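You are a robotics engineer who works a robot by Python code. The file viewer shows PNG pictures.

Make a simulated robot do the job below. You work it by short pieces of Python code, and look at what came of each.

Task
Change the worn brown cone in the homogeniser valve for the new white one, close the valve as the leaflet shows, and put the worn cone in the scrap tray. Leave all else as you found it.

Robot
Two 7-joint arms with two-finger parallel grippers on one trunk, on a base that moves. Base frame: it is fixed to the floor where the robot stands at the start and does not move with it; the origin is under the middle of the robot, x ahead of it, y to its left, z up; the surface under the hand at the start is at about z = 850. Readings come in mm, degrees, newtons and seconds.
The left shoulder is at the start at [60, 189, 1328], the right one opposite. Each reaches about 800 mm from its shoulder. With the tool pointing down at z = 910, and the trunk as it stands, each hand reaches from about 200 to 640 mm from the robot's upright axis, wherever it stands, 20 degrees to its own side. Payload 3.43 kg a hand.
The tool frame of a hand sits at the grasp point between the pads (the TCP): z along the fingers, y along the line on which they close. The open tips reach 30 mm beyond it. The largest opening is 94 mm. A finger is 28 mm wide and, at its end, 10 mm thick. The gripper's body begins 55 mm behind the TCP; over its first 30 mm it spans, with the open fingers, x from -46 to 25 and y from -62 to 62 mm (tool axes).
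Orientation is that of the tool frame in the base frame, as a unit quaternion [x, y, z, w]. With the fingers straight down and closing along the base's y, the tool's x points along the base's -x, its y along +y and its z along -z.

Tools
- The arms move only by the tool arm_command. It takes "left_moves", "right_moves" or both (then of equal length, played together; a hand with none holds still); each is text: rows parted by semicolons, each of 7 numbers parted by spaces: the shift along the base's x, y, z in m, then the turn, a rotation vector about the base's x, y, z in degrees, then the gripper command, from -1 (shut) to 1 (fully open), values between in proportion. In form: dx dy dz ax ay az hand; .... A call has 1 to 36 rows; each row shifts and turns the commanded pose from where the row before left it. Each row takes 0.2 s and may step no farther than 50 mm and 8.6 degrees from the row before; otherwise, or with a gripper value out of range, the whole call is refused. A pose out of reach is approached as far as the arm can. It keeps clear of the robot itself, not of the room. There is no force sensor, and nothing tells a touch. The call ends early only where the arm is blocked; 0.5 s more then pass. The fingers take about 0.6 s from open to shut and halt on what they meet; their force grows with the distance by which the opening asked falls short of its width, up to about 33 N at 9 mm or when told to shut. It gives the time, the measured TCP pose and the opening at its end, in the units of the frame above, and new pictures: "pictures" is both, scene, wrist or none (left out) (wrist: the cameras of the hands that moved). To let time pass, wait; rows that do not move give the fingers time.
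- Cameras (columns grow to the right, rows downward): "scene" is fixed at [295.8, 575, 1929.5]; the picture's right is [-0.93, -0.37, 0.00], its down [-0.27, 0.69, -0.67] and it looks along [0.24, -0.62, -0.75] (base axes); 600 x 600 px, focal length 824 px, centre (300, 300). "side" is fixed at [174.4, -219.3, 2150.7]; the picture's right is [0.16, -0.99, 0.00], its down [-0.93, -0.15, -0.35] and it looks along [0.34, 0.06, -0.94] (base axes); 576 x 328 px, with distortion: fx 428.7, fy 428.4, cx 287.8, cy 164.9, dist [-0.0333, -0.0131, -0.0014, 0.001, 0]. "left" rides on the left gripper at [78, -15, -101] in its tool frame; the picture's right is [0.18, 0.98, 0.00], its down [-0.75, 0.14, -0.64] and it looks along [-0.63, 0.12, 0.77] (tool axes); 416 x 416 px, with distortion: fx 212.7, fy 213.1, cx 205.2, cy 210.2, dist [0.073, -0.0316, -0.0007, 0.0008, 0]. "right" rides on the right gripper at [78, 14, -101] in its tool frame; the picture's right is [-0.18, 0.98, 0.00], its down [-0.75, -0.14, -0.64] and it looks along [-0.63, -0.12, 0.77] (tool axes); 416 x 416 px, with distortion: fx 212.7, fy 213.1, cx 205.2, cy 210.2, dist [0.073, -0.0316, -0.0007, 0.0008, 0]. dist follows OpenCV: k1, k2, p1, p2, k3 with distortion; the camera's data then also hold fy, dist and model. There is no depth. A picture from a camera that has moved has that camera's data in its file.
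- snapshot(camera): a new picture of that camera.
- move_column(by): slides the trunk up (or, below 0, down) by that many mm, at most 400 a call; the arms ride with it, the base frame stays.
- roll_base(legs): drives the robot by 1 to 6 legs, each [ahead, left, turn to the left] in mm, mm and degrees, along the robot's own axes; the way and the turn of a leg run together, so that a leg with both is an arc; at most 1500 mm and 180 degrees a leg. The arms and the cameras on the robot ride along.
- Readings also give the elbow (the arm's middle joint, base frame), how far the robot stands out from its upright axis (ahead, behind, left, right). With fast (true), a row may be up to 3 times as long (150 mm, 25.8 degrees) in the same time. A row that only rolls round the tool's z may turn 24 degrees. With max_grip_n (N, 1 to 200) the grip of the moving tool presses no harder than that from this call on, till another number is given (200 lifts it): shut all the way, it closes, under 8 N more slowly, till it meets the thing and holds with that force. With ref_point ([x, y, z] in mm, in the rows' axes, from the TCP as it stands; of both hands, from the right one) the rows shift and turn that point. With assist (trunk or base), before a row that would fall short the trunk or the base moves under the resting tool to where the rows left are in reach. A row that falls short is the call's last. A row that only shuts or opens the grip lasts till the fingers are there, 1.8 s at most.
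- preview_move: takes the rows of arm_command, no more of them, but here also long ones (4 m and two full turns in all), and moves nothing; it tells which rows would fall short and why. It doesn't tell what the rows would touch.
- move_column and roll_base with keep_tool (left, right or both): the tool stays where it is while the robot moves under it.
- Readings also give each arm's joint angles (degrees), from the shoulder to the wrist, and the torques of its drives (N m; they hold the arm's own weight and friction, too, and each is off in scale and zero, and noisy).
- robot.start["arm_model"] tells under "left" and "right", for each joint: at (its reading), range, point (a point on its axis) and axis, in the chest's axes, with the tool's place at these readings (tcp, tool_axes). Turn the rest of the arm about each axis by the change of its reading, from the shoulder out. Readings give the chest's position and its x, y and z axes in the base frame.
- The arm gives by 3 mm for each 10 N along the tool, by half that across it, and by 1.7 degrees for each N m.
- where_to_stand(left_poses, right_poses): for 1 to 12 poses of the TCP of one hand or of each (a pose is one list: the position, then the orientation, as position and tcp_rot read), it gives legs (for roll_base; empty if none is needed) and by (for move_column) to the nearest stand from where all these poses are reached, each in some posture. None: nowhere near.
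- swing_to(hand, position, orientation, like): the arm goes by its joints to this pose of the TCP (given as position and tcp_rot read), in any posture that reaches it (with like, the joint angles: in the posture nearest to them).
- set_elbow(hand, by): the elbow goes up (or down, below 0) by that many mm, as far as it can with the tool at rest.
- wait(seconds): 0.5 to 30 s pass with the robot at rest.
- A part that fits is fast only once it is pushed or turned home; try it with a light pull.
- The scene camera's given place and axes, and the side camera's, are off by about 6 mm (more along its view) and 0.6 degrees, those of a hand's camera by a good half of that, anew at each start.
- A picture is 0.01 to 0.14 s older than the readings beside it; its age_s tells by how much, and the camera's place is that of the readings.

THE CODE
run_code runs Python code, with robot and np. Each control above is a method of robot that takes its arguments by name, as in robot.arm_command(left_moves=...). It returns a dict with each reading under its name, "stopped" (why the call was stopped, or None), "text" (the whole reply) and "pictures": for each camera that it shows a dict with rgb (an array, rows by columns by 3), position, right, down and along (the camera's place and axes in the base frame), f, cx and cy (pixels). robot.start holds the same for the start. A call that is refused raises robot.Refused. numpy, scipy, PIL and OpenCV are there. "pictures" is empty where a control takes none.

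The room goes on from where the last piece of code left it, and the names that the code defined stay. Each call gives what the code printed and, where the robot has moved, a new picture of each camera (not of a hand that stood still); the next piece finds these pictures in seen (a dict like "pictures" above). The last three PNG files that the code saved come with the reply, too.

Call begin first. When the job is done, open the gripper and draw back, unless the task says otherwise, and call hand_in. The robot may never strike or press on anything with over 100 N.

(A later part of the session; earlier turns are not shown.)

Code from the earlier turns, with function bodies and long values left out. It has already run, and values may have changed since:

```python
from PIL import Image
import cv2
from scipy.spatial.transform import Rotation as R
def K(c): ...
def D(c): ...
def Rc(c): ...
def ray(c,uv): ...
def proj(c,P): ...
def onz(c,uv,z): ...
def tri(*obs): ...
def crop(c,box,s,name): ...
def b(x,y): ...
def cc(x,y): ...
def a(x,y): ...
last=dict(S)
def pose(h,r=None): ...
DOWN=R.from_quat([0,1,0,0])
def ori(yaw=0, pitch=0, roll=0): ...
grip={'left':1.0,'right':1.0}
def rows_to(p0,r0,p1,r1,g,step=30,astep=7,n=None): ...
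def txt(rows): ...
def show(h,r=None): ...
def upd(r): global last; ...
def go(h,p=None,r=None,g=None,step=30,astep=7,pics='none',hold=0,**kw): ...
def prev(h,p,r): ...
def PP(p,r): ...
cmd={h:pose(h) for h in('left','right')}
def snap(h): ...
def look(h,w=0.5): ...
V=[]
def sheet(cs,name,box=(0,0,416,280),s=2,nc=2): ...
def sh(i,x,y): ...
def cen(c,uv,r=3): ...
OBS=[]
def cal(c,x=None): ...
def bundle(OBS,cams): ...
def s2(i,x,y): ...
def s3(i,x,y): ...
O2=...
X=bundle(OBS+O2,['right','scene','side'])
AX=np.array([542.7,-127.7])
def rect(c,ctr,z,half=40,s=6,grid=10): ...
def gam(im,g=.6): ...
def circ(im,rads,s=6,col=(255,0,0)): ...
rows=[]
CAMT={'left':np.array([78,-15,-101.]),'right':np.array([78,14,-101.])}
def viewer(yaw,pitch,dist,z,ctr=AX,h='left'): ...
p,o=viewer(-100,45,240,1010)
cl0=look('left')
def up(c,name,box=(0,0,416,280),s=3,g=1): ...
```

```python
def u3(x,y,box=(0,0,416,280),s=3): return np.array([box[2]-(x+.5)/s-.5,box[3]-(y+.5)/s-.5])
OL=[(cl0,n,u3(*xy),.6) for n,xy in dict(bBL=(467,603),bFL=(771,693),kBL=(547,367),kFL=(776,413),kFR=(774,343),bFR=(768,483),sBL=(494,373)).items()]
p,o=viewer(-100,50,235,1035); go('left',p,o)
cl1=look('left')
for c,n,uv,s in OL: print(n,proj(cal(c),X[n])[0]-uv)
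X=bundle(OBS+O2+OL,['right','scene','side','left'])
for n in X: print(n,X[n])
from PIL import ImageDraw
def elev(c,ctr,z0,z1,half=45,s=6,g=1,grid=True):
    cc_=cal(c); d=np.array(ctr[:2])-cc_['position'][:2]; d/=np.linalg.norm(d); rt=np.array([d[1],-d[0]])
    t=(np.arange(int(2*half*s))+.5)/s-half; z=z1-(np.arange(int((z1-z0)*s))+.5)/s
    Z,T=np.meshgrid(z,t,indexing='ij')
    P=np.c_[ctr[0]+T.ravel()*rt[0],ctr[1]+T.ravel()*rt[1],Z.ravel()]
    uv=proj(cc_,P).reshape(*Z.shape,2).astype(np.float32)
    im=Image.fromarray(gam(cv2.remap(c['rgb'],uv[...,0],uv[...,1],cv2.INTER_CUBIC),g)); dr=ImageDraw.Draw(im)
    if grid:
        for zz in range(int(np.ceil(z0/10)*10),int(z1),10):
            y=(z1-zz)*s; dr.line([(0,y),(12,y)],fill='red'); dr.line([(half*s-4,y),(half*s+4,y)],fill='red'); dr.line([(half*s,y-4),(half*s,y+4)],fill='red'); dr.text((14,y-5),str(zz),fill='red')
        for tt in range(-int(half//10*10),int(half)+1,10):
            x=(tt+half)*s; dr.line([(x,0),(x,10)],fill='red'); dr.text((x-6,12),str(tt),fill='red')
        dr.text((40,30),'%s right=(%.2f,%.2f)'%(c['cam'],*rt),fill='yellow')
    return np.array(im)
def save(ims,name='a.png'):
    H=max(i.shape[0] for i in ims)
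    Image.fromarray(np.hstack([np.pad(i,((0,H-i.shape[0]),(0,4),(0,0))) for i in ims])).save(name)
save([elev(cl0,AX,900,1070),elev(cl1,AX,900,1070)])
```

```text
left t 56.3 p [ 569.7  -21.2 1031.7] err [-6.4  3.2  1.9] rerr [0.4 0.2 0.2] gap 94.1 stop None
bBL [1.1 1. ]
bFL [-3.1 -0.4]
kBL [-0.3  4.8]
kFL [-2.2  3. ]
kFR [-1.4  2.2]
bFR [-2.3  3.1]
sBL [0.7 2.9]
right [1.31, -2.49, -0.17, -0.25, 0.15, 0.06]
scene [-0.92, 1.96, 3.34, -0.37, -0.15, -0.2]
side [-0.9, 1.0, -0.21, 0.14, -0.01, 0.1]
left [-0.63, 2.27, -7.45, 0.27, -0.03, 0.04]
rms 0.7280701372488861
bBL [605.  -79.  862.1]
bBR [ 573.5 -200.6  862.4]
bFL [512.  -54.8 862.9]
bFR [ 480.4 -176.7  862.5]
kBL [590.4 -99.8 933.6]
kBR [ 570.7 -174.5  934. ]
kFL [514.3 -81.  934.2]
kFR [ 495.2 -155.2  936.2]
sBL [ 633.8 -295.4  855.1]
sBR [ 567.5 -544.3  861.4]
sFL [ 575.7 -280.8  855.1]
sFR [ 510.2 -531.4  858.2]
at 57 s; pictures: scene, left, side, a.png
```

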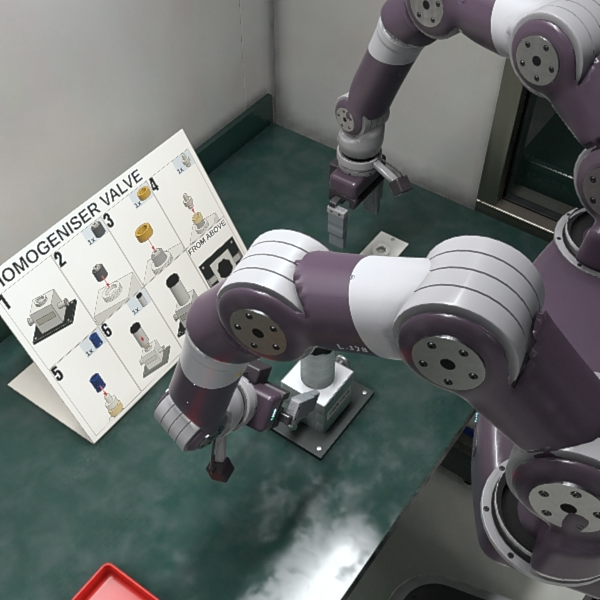

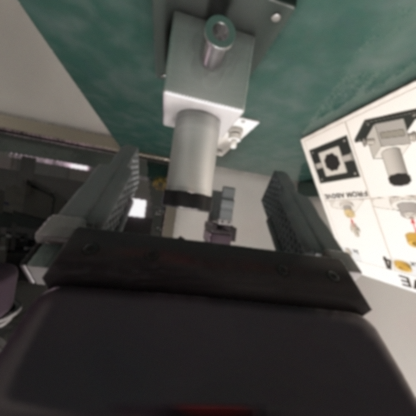

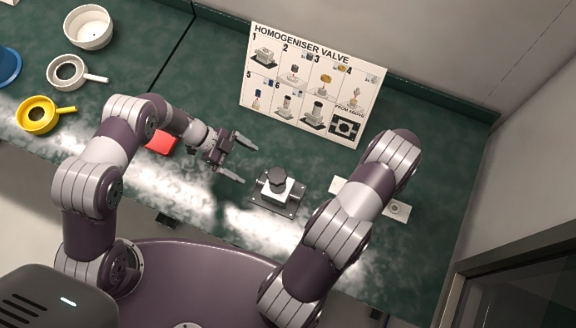

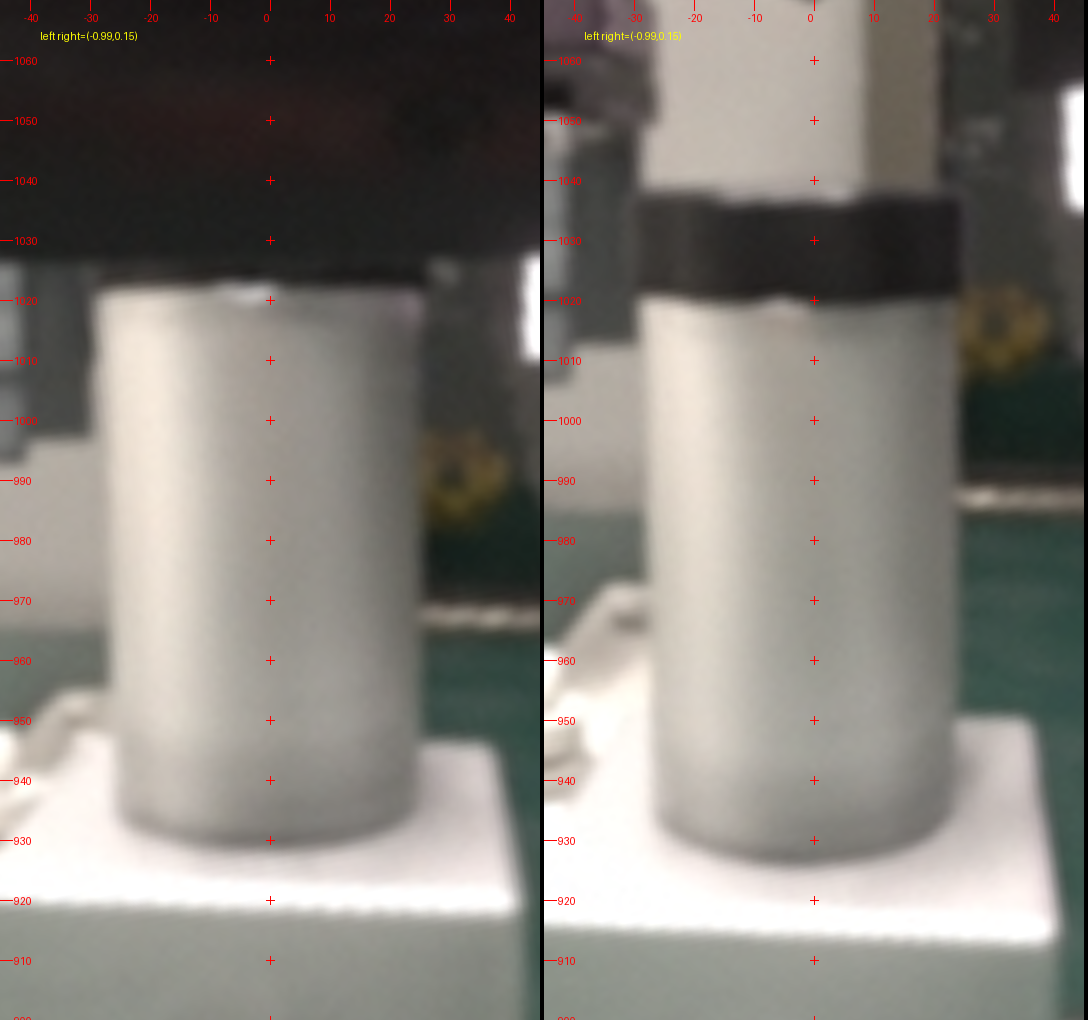

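```python
def trim(h,p,r,n=4,tol=0.5,atol=0.25,axes=(1,1,1),w=0.5):
    p=np.array(p,float)
    for i in range(n):
        upd(robot.wait(seconds=w))
        pm,rm=pose(h); e=(p-pm)*np.array(axes); a=(r*rm.inv()).as_rotvec(degrees=True)
        if np.abs(e).max()<tol and np.abs(a).max()<atol: break
        if i==n-1: break
        k=0.8
        upd(robot.arm_command(**{h+'_moves':txt([list(k*e/1000)+list(k*a)+[grip[h]]]+[[0]*6+[grip[h]]])},pictures='none'))
    cmd[h]=(p,r); print('trim',i,end=' '); show(h)
def goc(h,p,r=None,**kw):
    r=cmd[h][1] if r is None else r
    go(h,p,r,**kw); trim(h,p,r)
YC=-16.5
go('right',[560,-300,1110],ori(YC))
goc('right',[*AX,1085],ori(YC))
cr=look('right'); cl=look('left')
save([elev(cl,AX,980,1090),elev(cr,AX,980,1090,half=65)])
print(last['text'])
```

```text
right t 58.6 p [ 557.3 -296.  1109.6] err [-2.7  4.  -0.4] rerr [-0.2  0.   0.1] gap 94.4 stop None
right t 60.3 p [ 539.2 -125.  1087.5] err [-3.5  2.7  2.5] rerr [-0.2  0.   0.1] gap 94.4 stop None
trim 3 right t 64.7 p [ 543.6 -127.1 1086. ] err [0.9 0.6 1. ] rerr [ 0.2 -0.  -0.4] gap 94.4 stop None
t: 65.7
left_position: [570.5, -20.1, 1031.4]
left_tcp_rot: [0.694, 0.585, -0.322, 0.269]
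left_finger_gap: 94.1
left_joint angles: [-3.4, 43.0, 49.9, 68.5, 69.4, 54.1, -156.8]
left_joint torques: [-0.75, -12.83, -8.45, -2.28, 0.4, 0.84, -0.02]
left_elbow: [478.1, 142.3, 1410.6]
right_position: [543.6, -127.1, 1086.0]
right_tcp_rot: [0.147, 0.989, 0.002, 0.0]
right_finger_gap: 94.4
right_joint angles: [-15.5, 23.9, 35.3, 101.2, 0.4, 19.5, 31.8]
right_joint torques: [0.19, -10.93, -7.81, -2.33, 0.03, -0.12, -0.08]
right_elbow: [424.1, -161.9, 1535.9]
trunk travel left (down, up): [-909.0, 81.0]
robot x, y, heading: [151.0, -30.1, -0.3]
stands out: [498.0, 261.0, 258.0, 269.0]
chest position: [154.4, -30.9, 1335.7]
chest axes: [[1.0, -0.0047, -0.0019], [0.0047, 1.0, -0.0001], [0.0019, 0.0001, 1.0]]
at 66 s; pictures: scene, right, side, a.png
```

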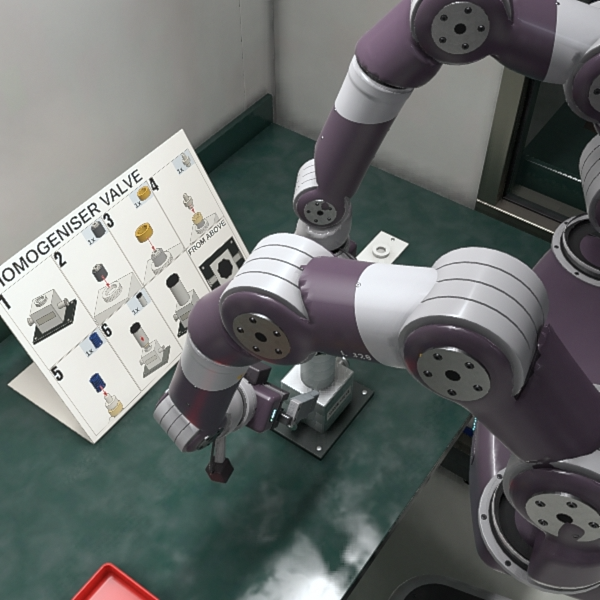

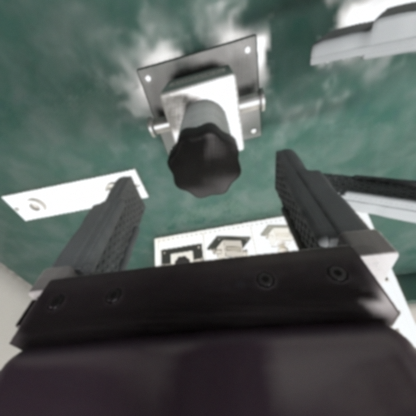

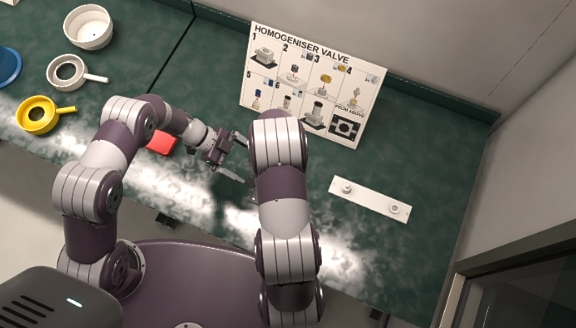

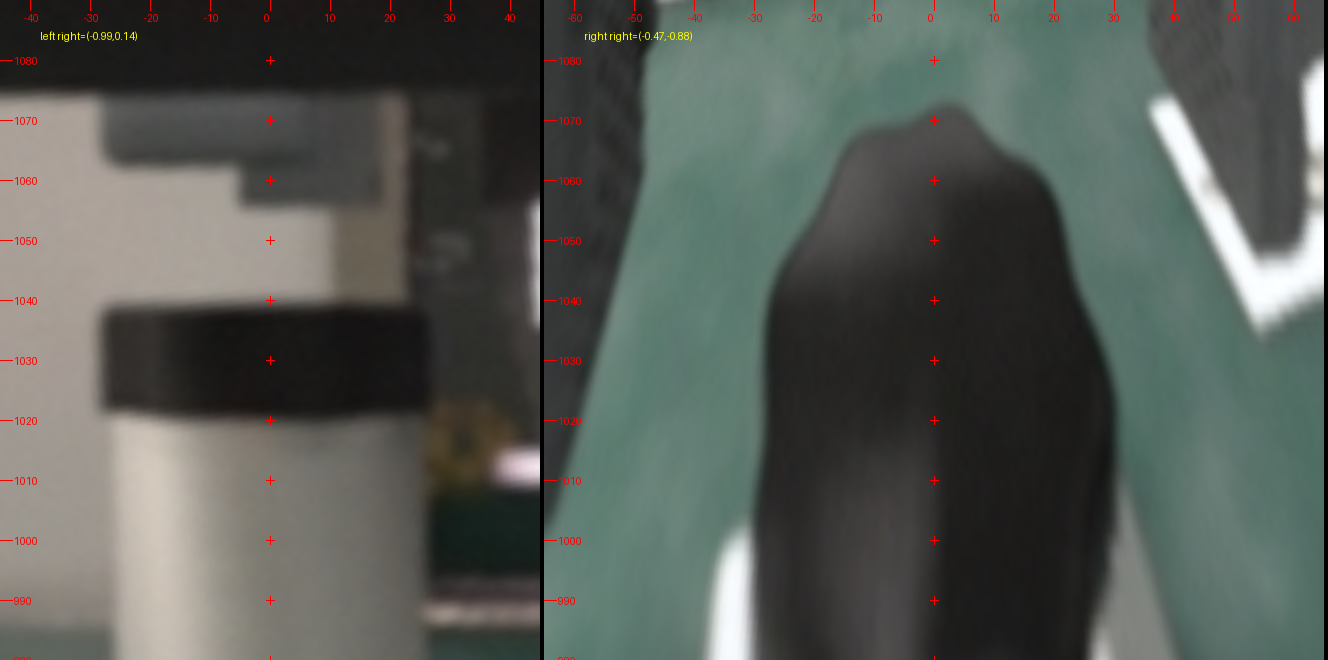

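```python
goc('right',[*AX,1022],step=15)
cA=look('left'); crA=look('right')
go('right',g=-1); go('right',hold=2)
upd(robot.wait(seconds=0.5)); show('right'); capgrip=pose('right'); print(last['right_joint torques'])
cB=look('left'); crB=look('right')
go('right',[*AX,1026],step=2); cC=look('left'); show('right'); print(last['right_joint torques'])
save([elev(c,AX,915,1070,half=40) for c in(cA,cB,cC)])
```

```text
right t 67.1 p [ 543.6 -130.3 1021.5] err [ 0.9 -2.6 -0.5] rerr [ 0.1  0.1 -0.4] gap 94.4 stop None
trim 3 right t 70.6 p [ 542.2 -127.4 1021.3] err [-0.5  0.3 -0.7] rerr [-0.4 -0.1  0.1] gap 94.4 stop None
right t 72.7 p [ 543.2 -128.9 1022.9] err [ 0.5 -1.2  0.9] rerr [-0.3 -0.3 -0.4] gap 58.0 stop None
right t 73.4 p [ 543.2 -128.9 1022.9] err [ 0.5 -1.2  0.9] rerr [-0.1 -0.2 -0.3] gap 58.0 stop None
right t 73.9 p [ 543.2 -128.9 1022.9] err [ 0.5 -1.2  0.9] rerr [-0.1 -0.2 -0.3] gap 58.0 stop None
[-0.58, -11.49, -7.27, -1.81, 0.1, -0.07, -0.12]
right t 75.4 p [ 543.2 -128.9 1023. ] err [ 0.5 -1.2 -3. ] rerr [-0.1 -0.1 -0.3] gap 58.0 stop None
right t 75.9 p [ 543.2 -128.9 1023. ] err [ 0.5 -1.2 -3. ] rerr [-0.2 -0.1 -0.4] gap 58.0 stop None
[-0.58, -14.79, -9.56, -2.73, 0.04, 0.0, -0.1]
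at 76 s; pictures: scene, right, side, a.png
```

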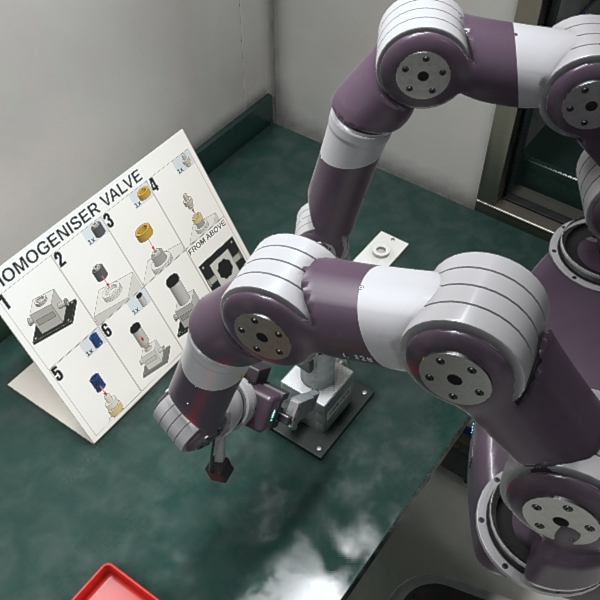

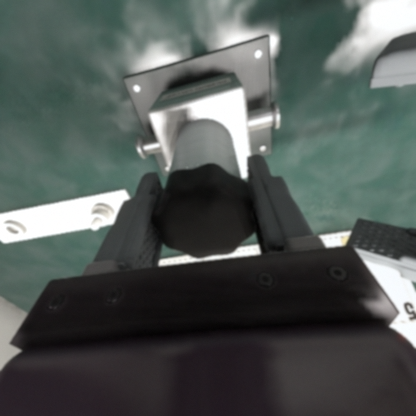

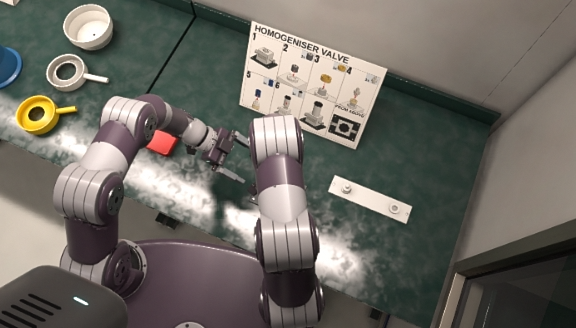

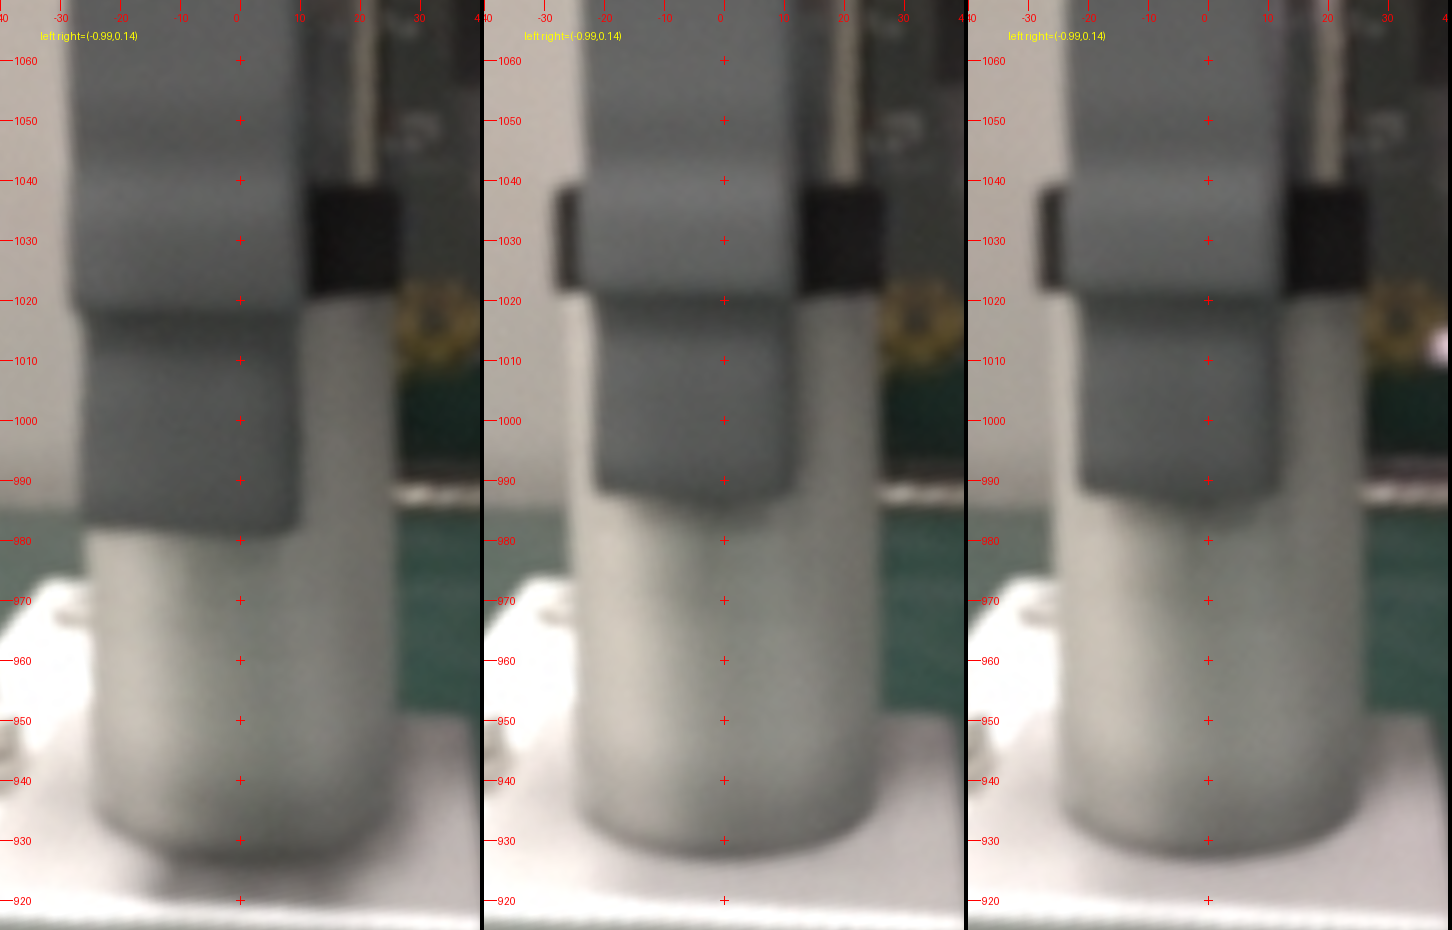

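```python
def st(h='right'):
    p,q=pose(h); yaw=(q*DOWN.inv()).as_euler('zyx',degrees=True)[0]
    print('p',p,'yaw %.1f'%yaw,'gap',last[h+'_finger_gap'],'tq',last[h+'_joint torques'],last['stopped'] or '')
def rel(h,d=(0,0,0),a=(0,0,0),n=1,hold=1,**kw):
    d=np.array(d,float);a=np.array(a,float)
    r=upd(robot.arm_command(**{h+'_moves':txt([list(d/1000/n)+list(a/n)+[grip[h]]]*n+[[0]*6+[grip[h]]]*hold)},pictures='none',**kw))
    cmd[h]=(cmd[h][0]+d,R.from_rotvec(a,degrees=True)*cmd[h][1]); return r
rel('right',(0,0,-2.5)); st()
for i in range(5):
    rel('right',a=(0,0,3)); st()
print(last['text'])
```

```text
p [ 543.2 -128.9 1023. ] yaw -16.9 gap 58.0 tq [-0.17, -13.22, -8.26, -2.32, -0.09, -0.17, -0.06] 
p [ 543.2 -129.  1023. ] yaw -14.3 gap 58.0 tq [-0.69, -12.82, -8.19, -2.3, -0.17, -0.15, -0.4] 
p [ 543.2 -129.  1023. ] yaw -11.4 gap 58.0 tq [-0.82, -12.8, -8.4, -2.29, -0.21, -0.23, -0.46] 
p [ 543.2 -129.1 1023.1] yaw -8.1 gap 58.0 tq [0.75, -14.36, -9.3, -2.01, -0.48, -0.1, -0.08] 
p [ 543.2 -129.1 1023.1] yaw -5.3 gap 58.0 tq [0.58, -15.66, -9.66, -2.36, -0.35, -0.18, -0.29] 
p [ 543.3 -129.1 1023.1] yaw -2.1 gap 58.0 tq [0.8, -15.2, -10.32, -3.49, -0.24, -0.7, -0.27] 
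t: 79.6
left_position: [571.9, -19.6, 1031.6]
left_tcp_rot: [0.694, 0.585, -0.322, 0.269]
left_finger_gap: 94.1
left_joint angles: [-3.4, 41.6, 49.9, 69.5, 69.1, 54.2, -156.4]
left_joint torques: [-0.75, -12.19, -8.63, -2.52, 0.34, 0.92, 0.04]
left_elbow: [476.1, 144.4, 1412.4]
right_position: [543.3, -129.1, 1023.1]
right_tcp_rot: [0.018, 1.0, -0.001, 0.001]
right_finger_gap: 58.0
right_joint angles: [-15.8, 32.2, 38.6, 95.9, -1.1, 13.1, 18.6]
right_joint torques: [0.8, -15.2, -10.32, -3.49, -0.24, -0.7, -0.27]
right_elbow: [448.6, -156.4, 1483.4]
right joints allow a turn about the tool's z of: [150.0, -190.0]
trunk travel left (down, up): [-901.0, 89.0]
robot x, y, heading: [150.9, -30.1, -0.3]
stands out: [498.0, 261.0, 258.0, 269.0]
chest position: [154.5, -29.6, 1330.6]
chest axes: [[1.0, -0.0048, -0.002], [0.0048, 1.0, -0.0002], [0.002, 0.0002, 1.0]]
at 80 s; pictures: scene, right, side
```

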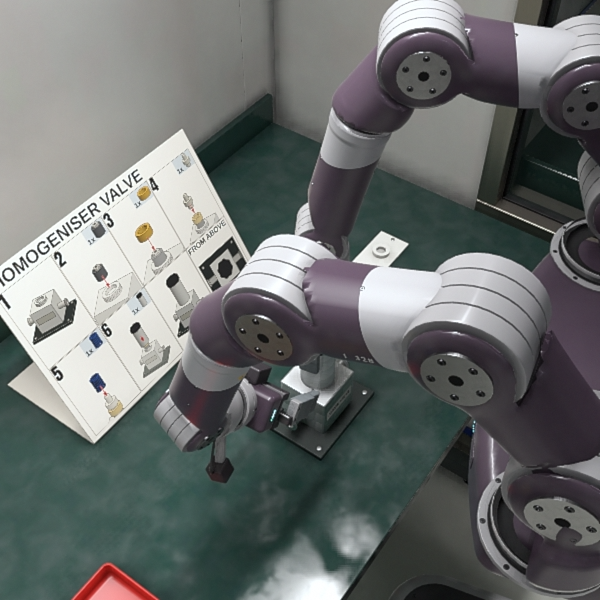

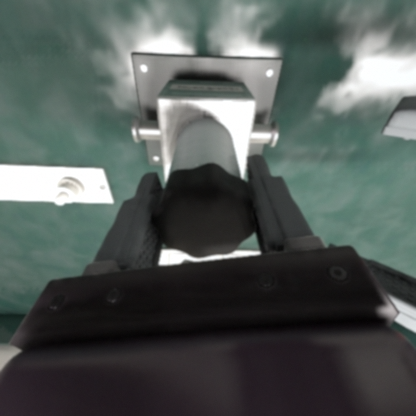

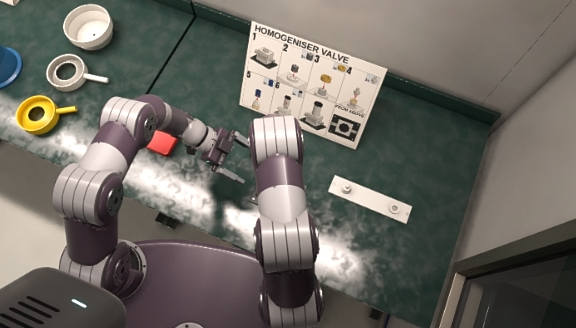

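```python
rel('right',(0,0,-1)); st()
for i in range(6):
    rel('right',a=(0,0,15),n=2); st()
cD=look('left'); crD=look('right')
save([elev(c,AX,915,1070,half=40) for c in(cC,cD)])
print(last['text'])
```

```text
p [ 543.3 -129.1 1023.1] yaw -2.1 gap 58.0 tq [0.59, -13.43, -9.71, -3.6, -0.34, -0.67, -0.25] 
p [ 543.3 -129.3 1023.2] yaw 13.2 gap 58.0 tq [0.88, -13.5, -9.77, -3.93, -0.3, -0.61, 0.11] 
p [ 543.4 -129.4 1023.3] yaw 28.2 gap 58.0 tq [0.84, -13.9, -8.73, -2.91, -0.14, -0.23, -0.1] 
p [ 543.1 -128.8 1022.9] yaw 43.4 gap 58.0 tq [-0.27, -12.61, -8.46, -2.47, 0.09, 0.06, -0.09] 
p [ 543.2 -128.9 1022.9] yaw 58.6 gap 58.0 tq [-0.34, -12.06, -7.51, -2.08, 0.05, -0.22, -0.03] 
p [ 543.4 -128.9 1023. ] yaw 73.3 gap 58.0 tq [-0.37, -12.23, -8.35, -2.31, 0.04, 0.13, -0.05] 
p [ 543.5 -128.9 1023. ] yaw 88.2 gap 58.0 tq [-0.43, -12.09, -6.92, -1.37, -0.04, 0.11, -0.07] 
t: 85.5
left_position: [570.6, -19.5, 1031.4]
left_tcp_rot: [0.694, 0.585, -0.322, 0.269]
left_finger_gap: 94.1
left_joint angles: [-3.4, 41.5, 50.0, 69.6, 69.2, 54.2, -156.4]
left_joint torques: [-0.57, -12.66, -8.37, -2.4, 0.42, 0.86, -0.01]
left_elbow: [476.1, 144.4, 1412.4]
right_position: [543.5, -128.9, 1023.0]
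right_tcp_rot: [-0.696, 0.718, 0.001, 0.002]
right_finger_gap: 58.0
right_joint angles: [-15.5, 31.9, 38.8, 95.9, 0.8, 13.0, -73.8]
right_joint torques: [-0.6, -11.35, -6.71, -0.83, 0.01, 0.3, -0.08]
right_elbow: [444.8, -155.3, 1484.0]
trunk travel left (down, up): [-901.0, 89.0]
robot x, y, heading: [151.0, -30.1, -0.3]
stands out: [499.0, 261.0, 258.0, 270.0]
chest position: [156.5, -29.9, 1330.6]
chest axes: [[1.0, -0.0047, -0.0025], [0.0047, 1.0, 0.0001], [0.0025, -0.0002, 1.0]]
at 85 s; pictures: scene, right, side, a.png
```

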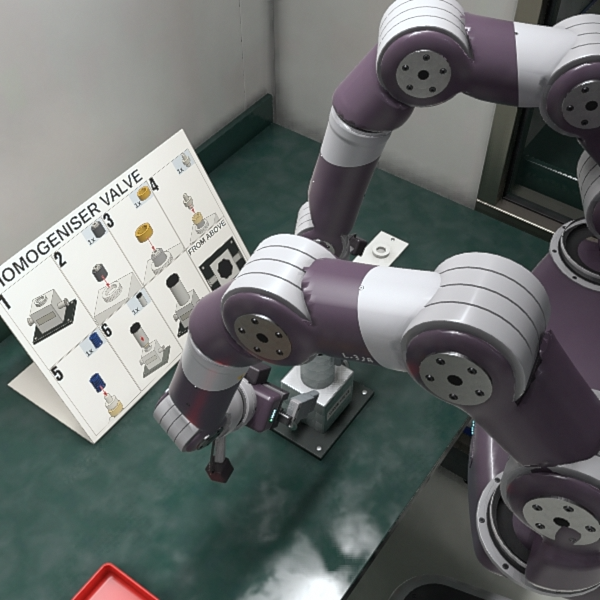

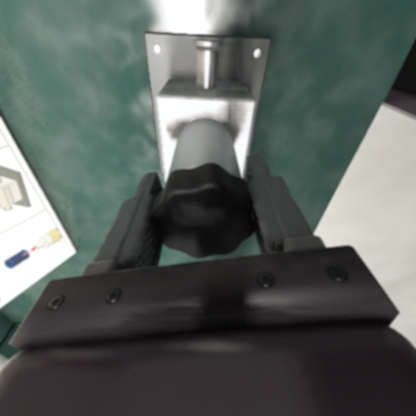

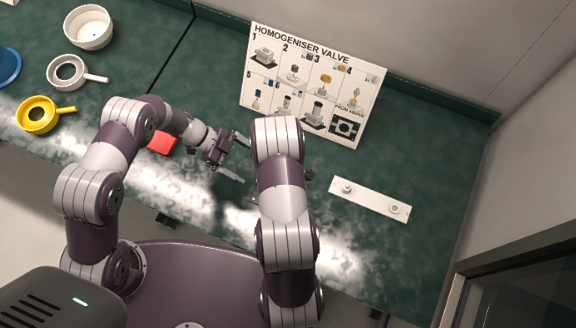

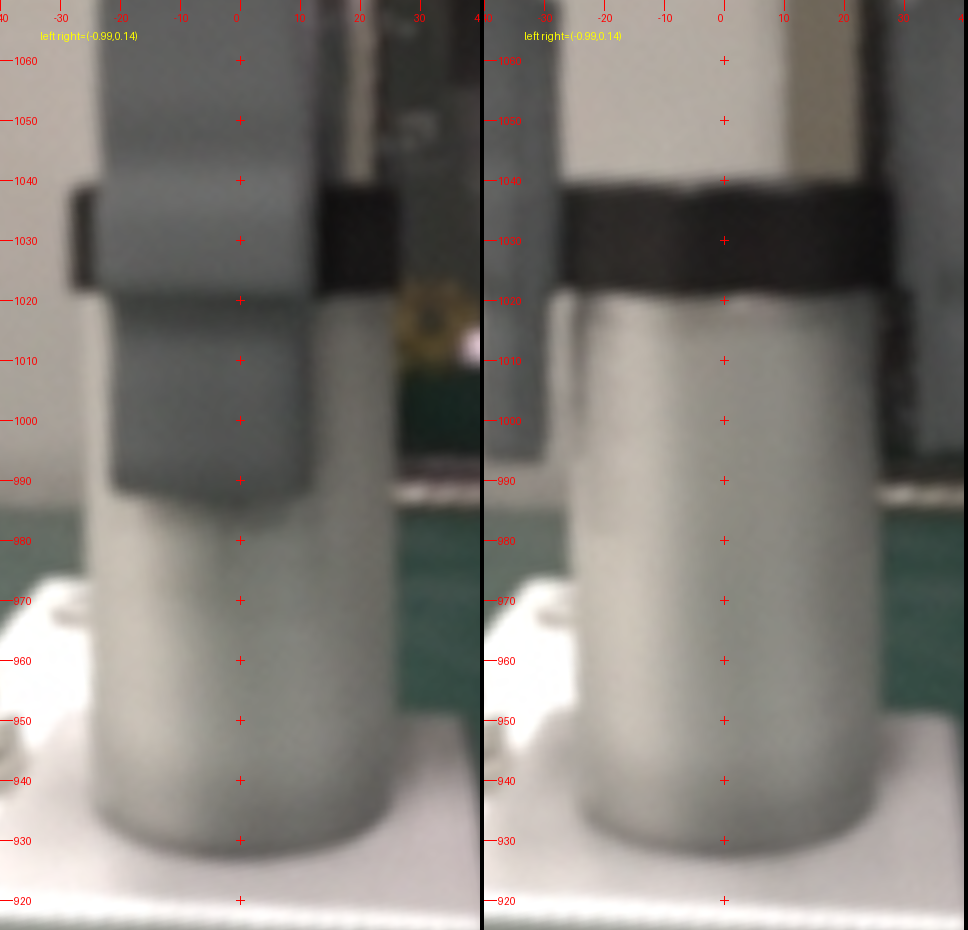

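```python
for i in range(3):
    rel('right',(0,0,1.5),hold=2); st()
```

```text
p [ 543.5 -128.9 1023. ] yaw 88.2 gap 58.0 tq [-0.62, -12.65, -8.01, -1.23, 0.07, 0.69, -0.13] 
p [ 543.5 -128.9 1023.1] yaw 88.2 gap 58.0 tq [-0.36, -13.74, -8.31, -1.07, 0.06, 0.59, -0.07] 
p [ 543.5 -128.9 1023.1] yaw 88.2 gap 58.0 tq [-0.23, -15.81, -10.63, -2.59, 0.05, 0.51, -0.06]
at 88 s; pictures: scene, side
```

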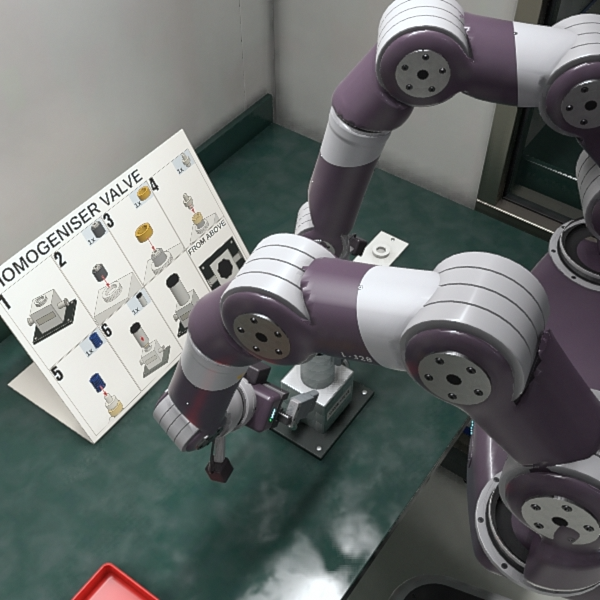

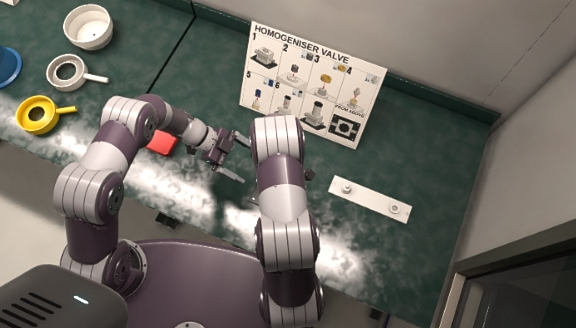

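```python
for i in range(4):
    rel('right',(0,0,1.2),hold=2); st()
    if pose('right')[0][2]>1024.5: break
cE=look('left'); st()
save([elev(c,AX,915,1070,half=40) for c in(cD,cE)])
```

```text
p [ 543.5 -128.9 1023.1] yaw 88.2 gap 58.0 tq [-0.07, -16.54, -10.84, -2.21, 0.0, 0.64, 0.0] 
p [ 543.5 -128.9 1023.1] yaw 88.2 gap 58.0 tq [-0.02, -17.5, -10.93, -2.59, -0.06, 0.73, -0.04] 
p [ 543.5 -128.9 1023.2] yaw 88.2 gap 58.0 tq [0.23, -19.32, -13.31, -3.94, -0.01, 0.28, -0.04] 
p [ 543.5 -130.  1023.3] yaw 88.2 gap 57.9 tq [0.59, -21.34, -14.36, -4.73, -0.01, -0.14, -0.08] 
p [ 543.5 -130.  1023.4] yaw 88.2 gap 57.9 tq [0.1, -20.98, -14.77, -4.88, -0.07, -0.3, -0.08]
at 91 s; pictures: scene, side, a.png
```

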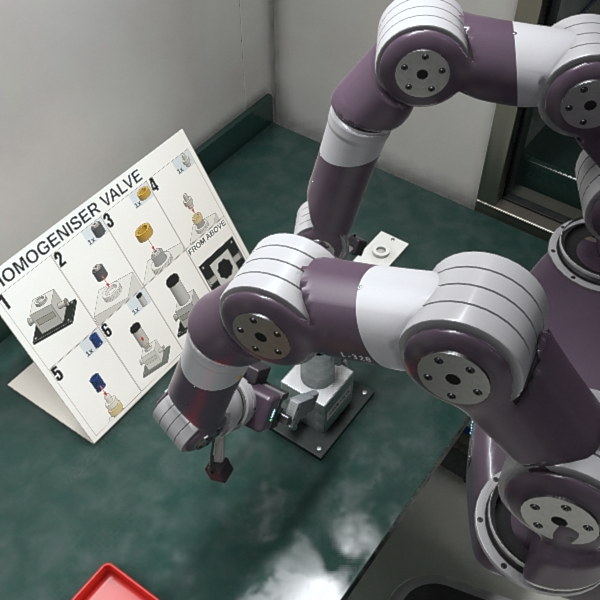

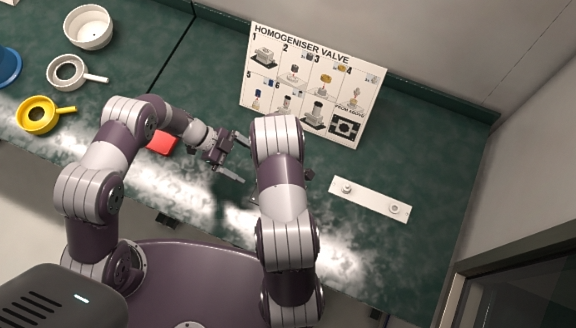

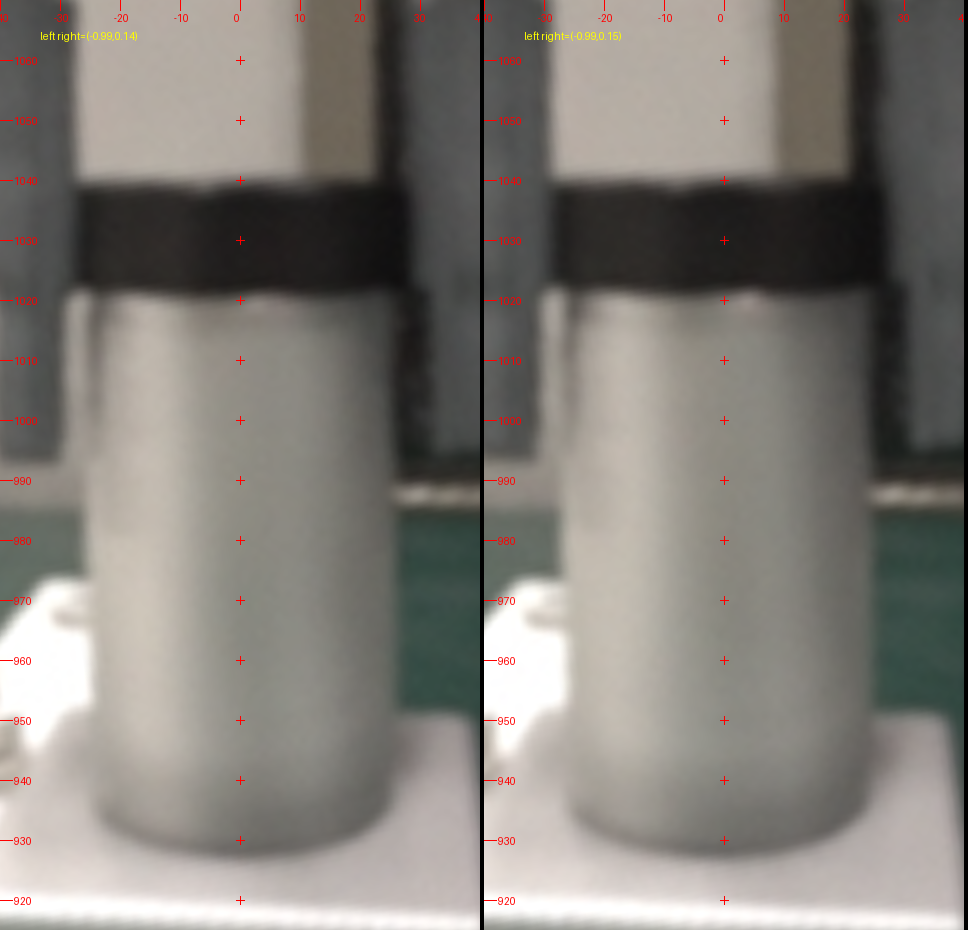

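```python
rel('right',(0,0,-8.5),n=3,hold=2); st()
crE=look('right'); st()
ims=[np.array(Image.fromarray(gam(c['rgb'],.45)).crop((140,110,280,270)).resize((560,640),Image.BICUBIC)) for c in(crB,crD,crE)]
save(ims)
save([circ(gam(rect(c,AX,1039,36,7),.45),[28],7) for c in (crA,crB,crD)],'b.png')
```

```text
p [ 543.6 -129.9 1023.5] yaw 88.2 gap 57.9 tq [0.12, -13.86, -9.67, -3.68, 0.16, -1.11, -0.1] 
p [ 543.6 -129.9 1023.5] yaw 88.2 gap 57.6 tq [-0.16, -14.06, -10.01, -3.86, 0.02, -1.04, -0.03]
at 93 s; pictures: scene, side, a.png, b.png
```

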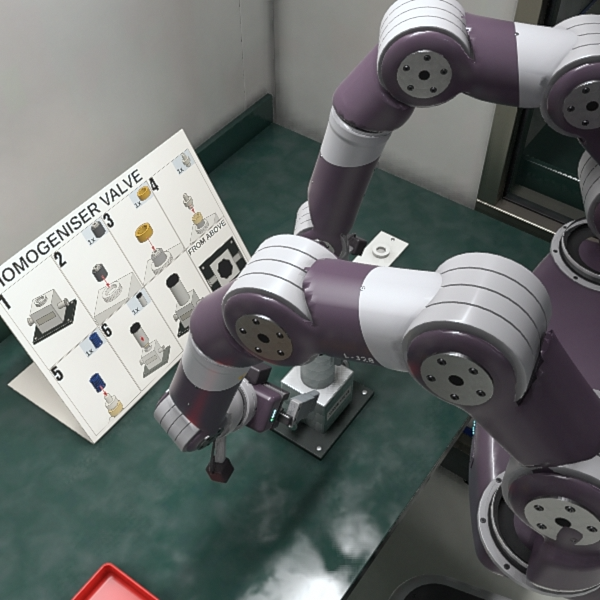

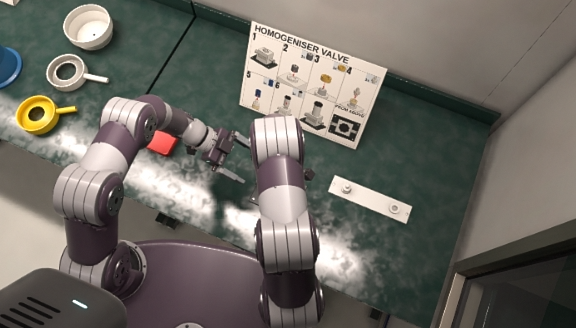

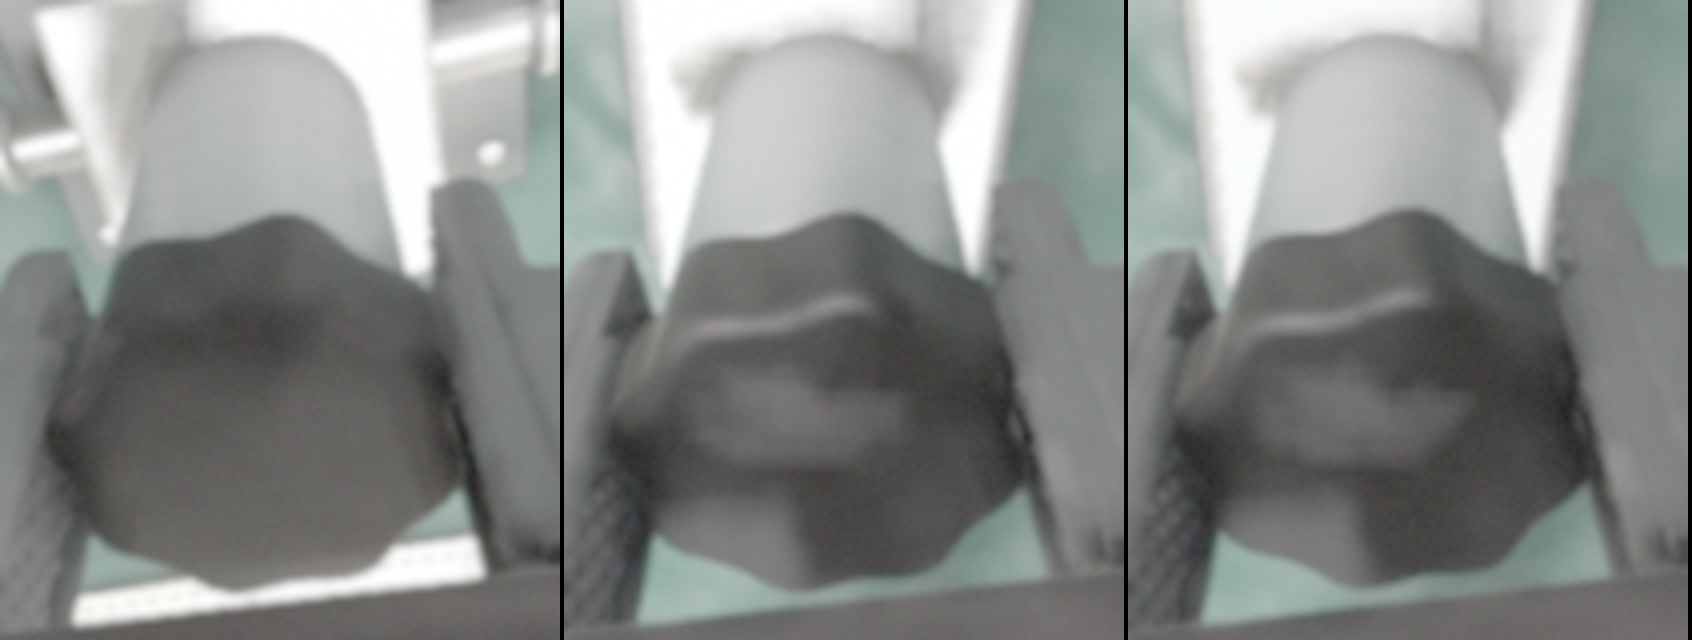

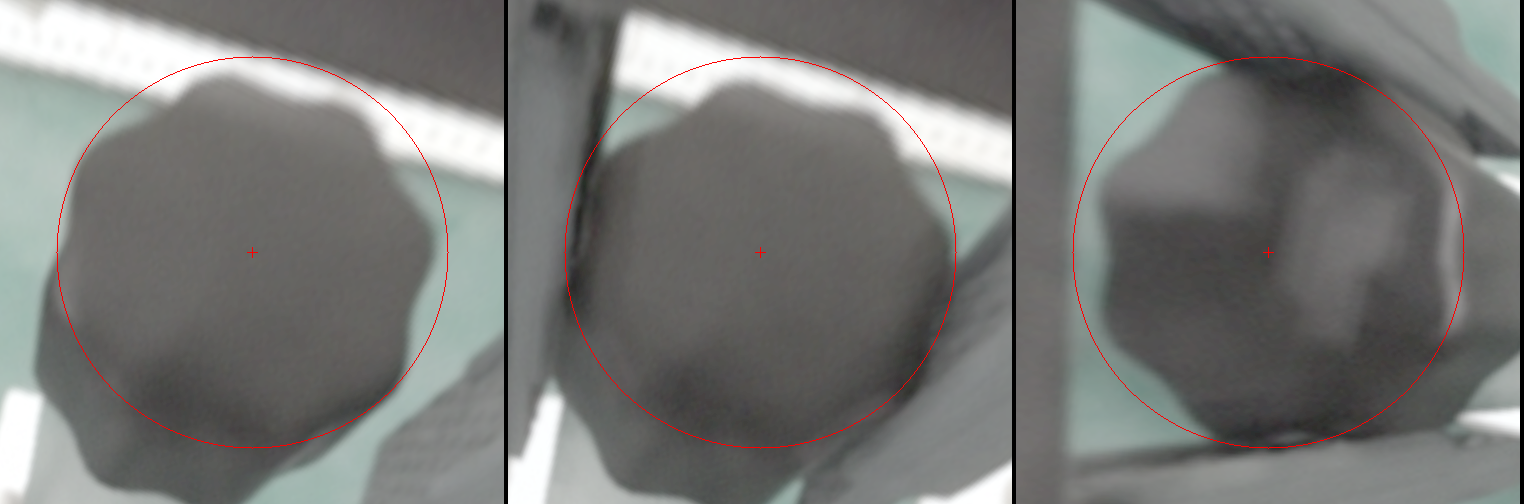

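```python
go('right',g=0.6); upd(robot.wait(seconds=0.5)); st()
AXR=np.array([543.3,-129.0])
cmd['right']=pose('right')
trim('right',[*AXR,1023],ori(88.3),n=5); st()
go('right',g=-1); upd(robot.wait(seconds=0.5)); st()
rel('right',(0,0,2)); st()
for i in range(6):
    rel('right',a=(0,0,15),n=2); st()
    if pose('right')[0][2]>1025: break
cF=look('left'); st()
save([elev(c,AX,915,1070,half=40) for c in(cB,cD,cF)])
```

```text
right t 94.1 p [ 543.5 -127.7 1022.7] err [ 0.8  0.  -0.6] rerr [ 0.1 -0.1 -0.1] gap 75.5 stop None
p [ 543.5 -128.  1022.8] yaw 88.4 gap 75.5 tq [0.34, -11.67, -7.58, -1.75, -0.06, -0.04, -0.07] 
trim 4 right t 99.4 p [ 544.4 -128.6 1023. ] err [1.1 0.4 0. ] rerr [ 0.1 -0.1  0.1] gap 75.5 stop None
p [ 544.4 -128.6 1023. ] yaw 88.4 gap 75.5 tq [0.08, -11.55, -7.32, -1.62, -0.07, -0.09, -0.04] 
right t 100.4 p [ 543.2 -127.9 1022.9] err [-0.1  1.1 -0.1] rerr [0.2 0.2 0.1] gap 57.5 stop None
p [ 543.2 -127.9 1022.9] yaw 88.4 gap 57.5 tq [0.92, -11.91, -7.86, -2.26, -0.04, 0.01, -0.05] 
p [ 543.2 -127.9 1023. ] yaw 88.4 gap 57.5 tq [0.71, -13.05, -8.44, -2.48, 0.01, -0.07, -0.05] 
p [ 543.2 -127.9 1023. ] yaw 102.9 gap 57.5 tq [0.72, -13.92, -9.33, -2.9, -0.27, -0.17, -0.02] 
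p [ 543.1 -128.  1023.1] yaw 118.2 gap 57.5 tq [0.87, -13.93, -8.73, -2.71, -0.16, -0.48, -0.06] 
p [ 543.1 -128.  1023.1] yaw 133.0 gap 57.5 tq [0.91, -13.16, -8.64, -2.87, -0.02, -0.34, -0.11] 
p [ 543.1 -128.  1023.2] yaw 148.2 gap 57.5 tq [-0.37, -13.51, -9.54, -2.89, 0.12, 0.11, -0.09] 
p [ 543.1 -128.1 1023.3] yaw 163.3 gap 57.9 tq [-0.7, -13.84, -9.37, -2.78, -0.11, -0.13, 0.03] 
p [ 543.1 -128.1 1023.4] yaw 178.3 gap 57.9 tq [0.63, -13.85, -9.64, -3.01, -0.28, -0.15, 0.12] 
p [ 543.4 -128.3 1024.8] yaw 178.2 gap 57.9 tq [0.71, -14.07, -9.11, -2.87, 0.1, -0.2, -0.13]
at 106 s; pictures: scene, right, side, a.png
```

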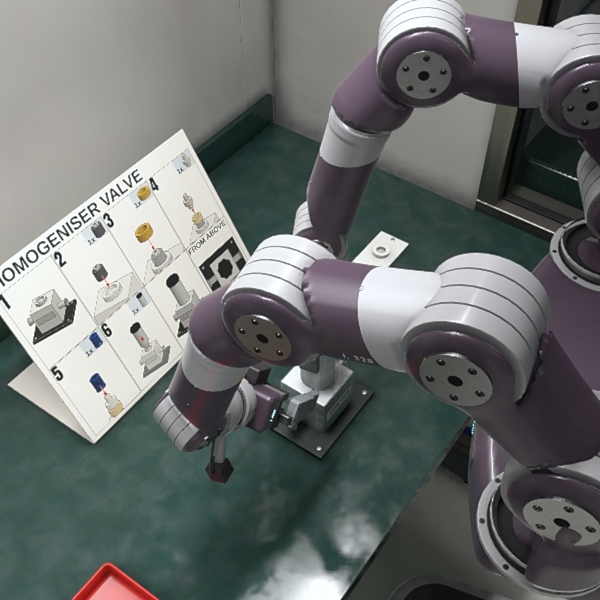

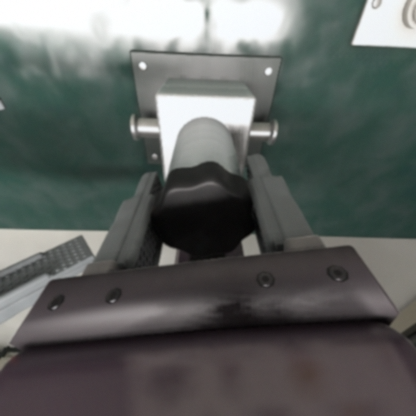

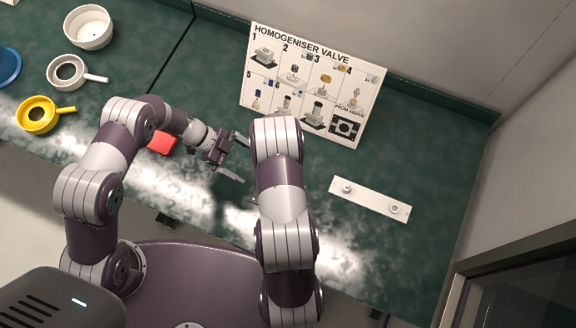

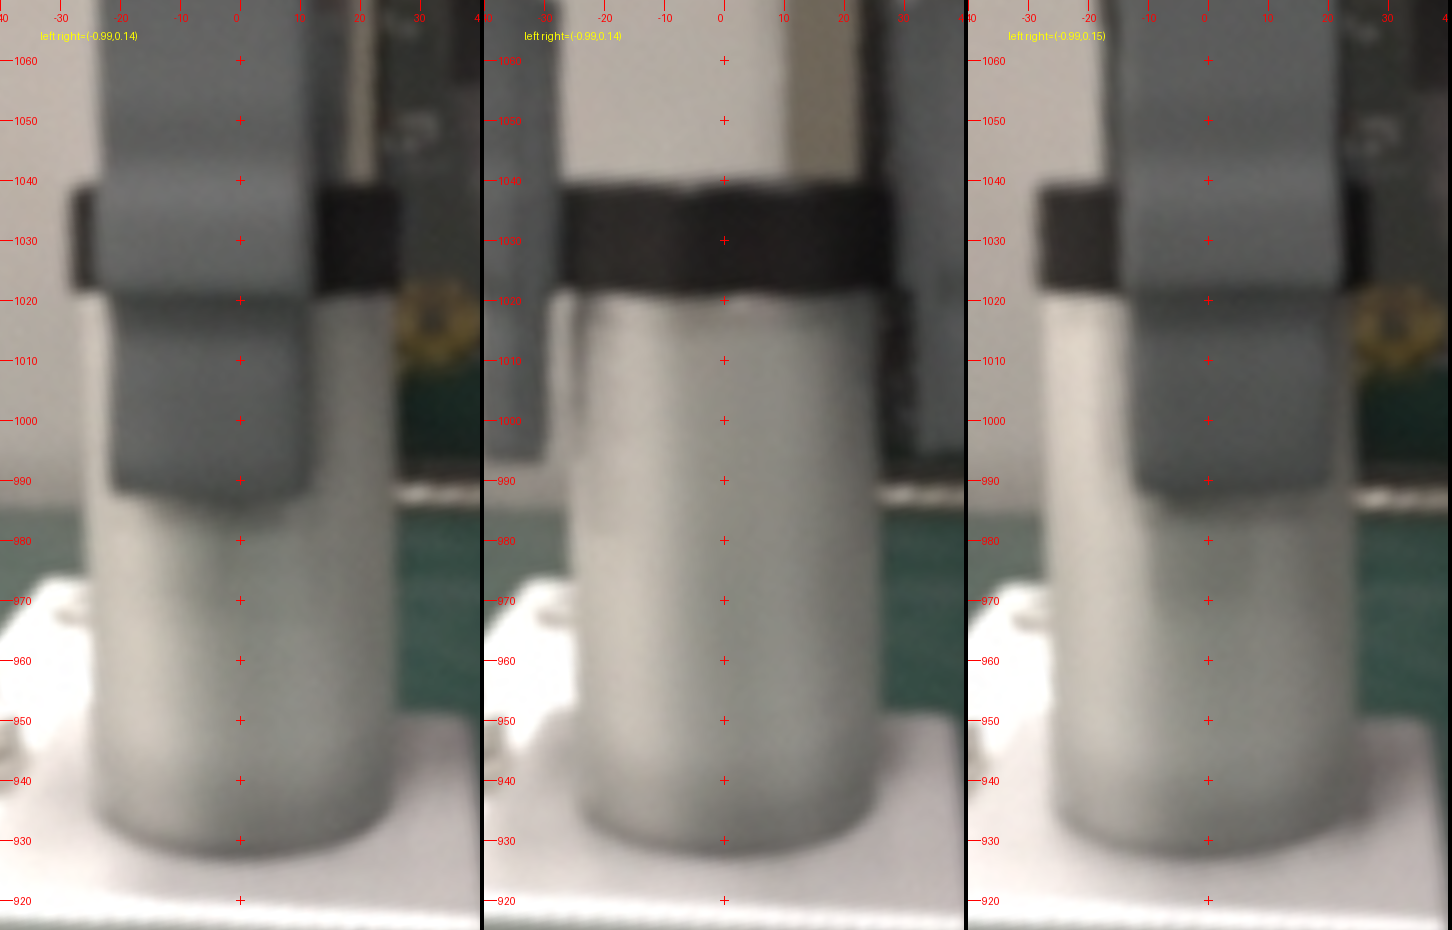

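```python
for i in range(3):
    rel('right',(0,0,1.3),hold=2); st()
cG=look('left'); st()
save([elev(c,AX,915,1070,half=40) for c in(cB,cG)])
```

```text
p [ 543.4 -128.4 1024.8] yaw 178.2 gap 57.9 tq [1.7, -14.86, -10.5, -3.67, -0.06, -0.22, -0.12] 
p [ 543.4 -128.3 1024.9] yaw 178.1 gap 57.6 tq [1.18, -15.69, -10.88, -3.47, -0.03, -0.19, -0.11] 
p [ 543.4 -128.3 1025. ] yaw 178.1 gap 57.6 tq [1.04, -17.73, -12.6, -4.02, -0.08, -0.04, -0.06] 
p [ 543.4 -128.3 1025. ] yaw 178.1 gap 57.6 tq [0.99, -18.03, -12.57, -4.08, -0.28, -0.15, 0.01]
at 109 s; pictures: scene, side, a.png
```

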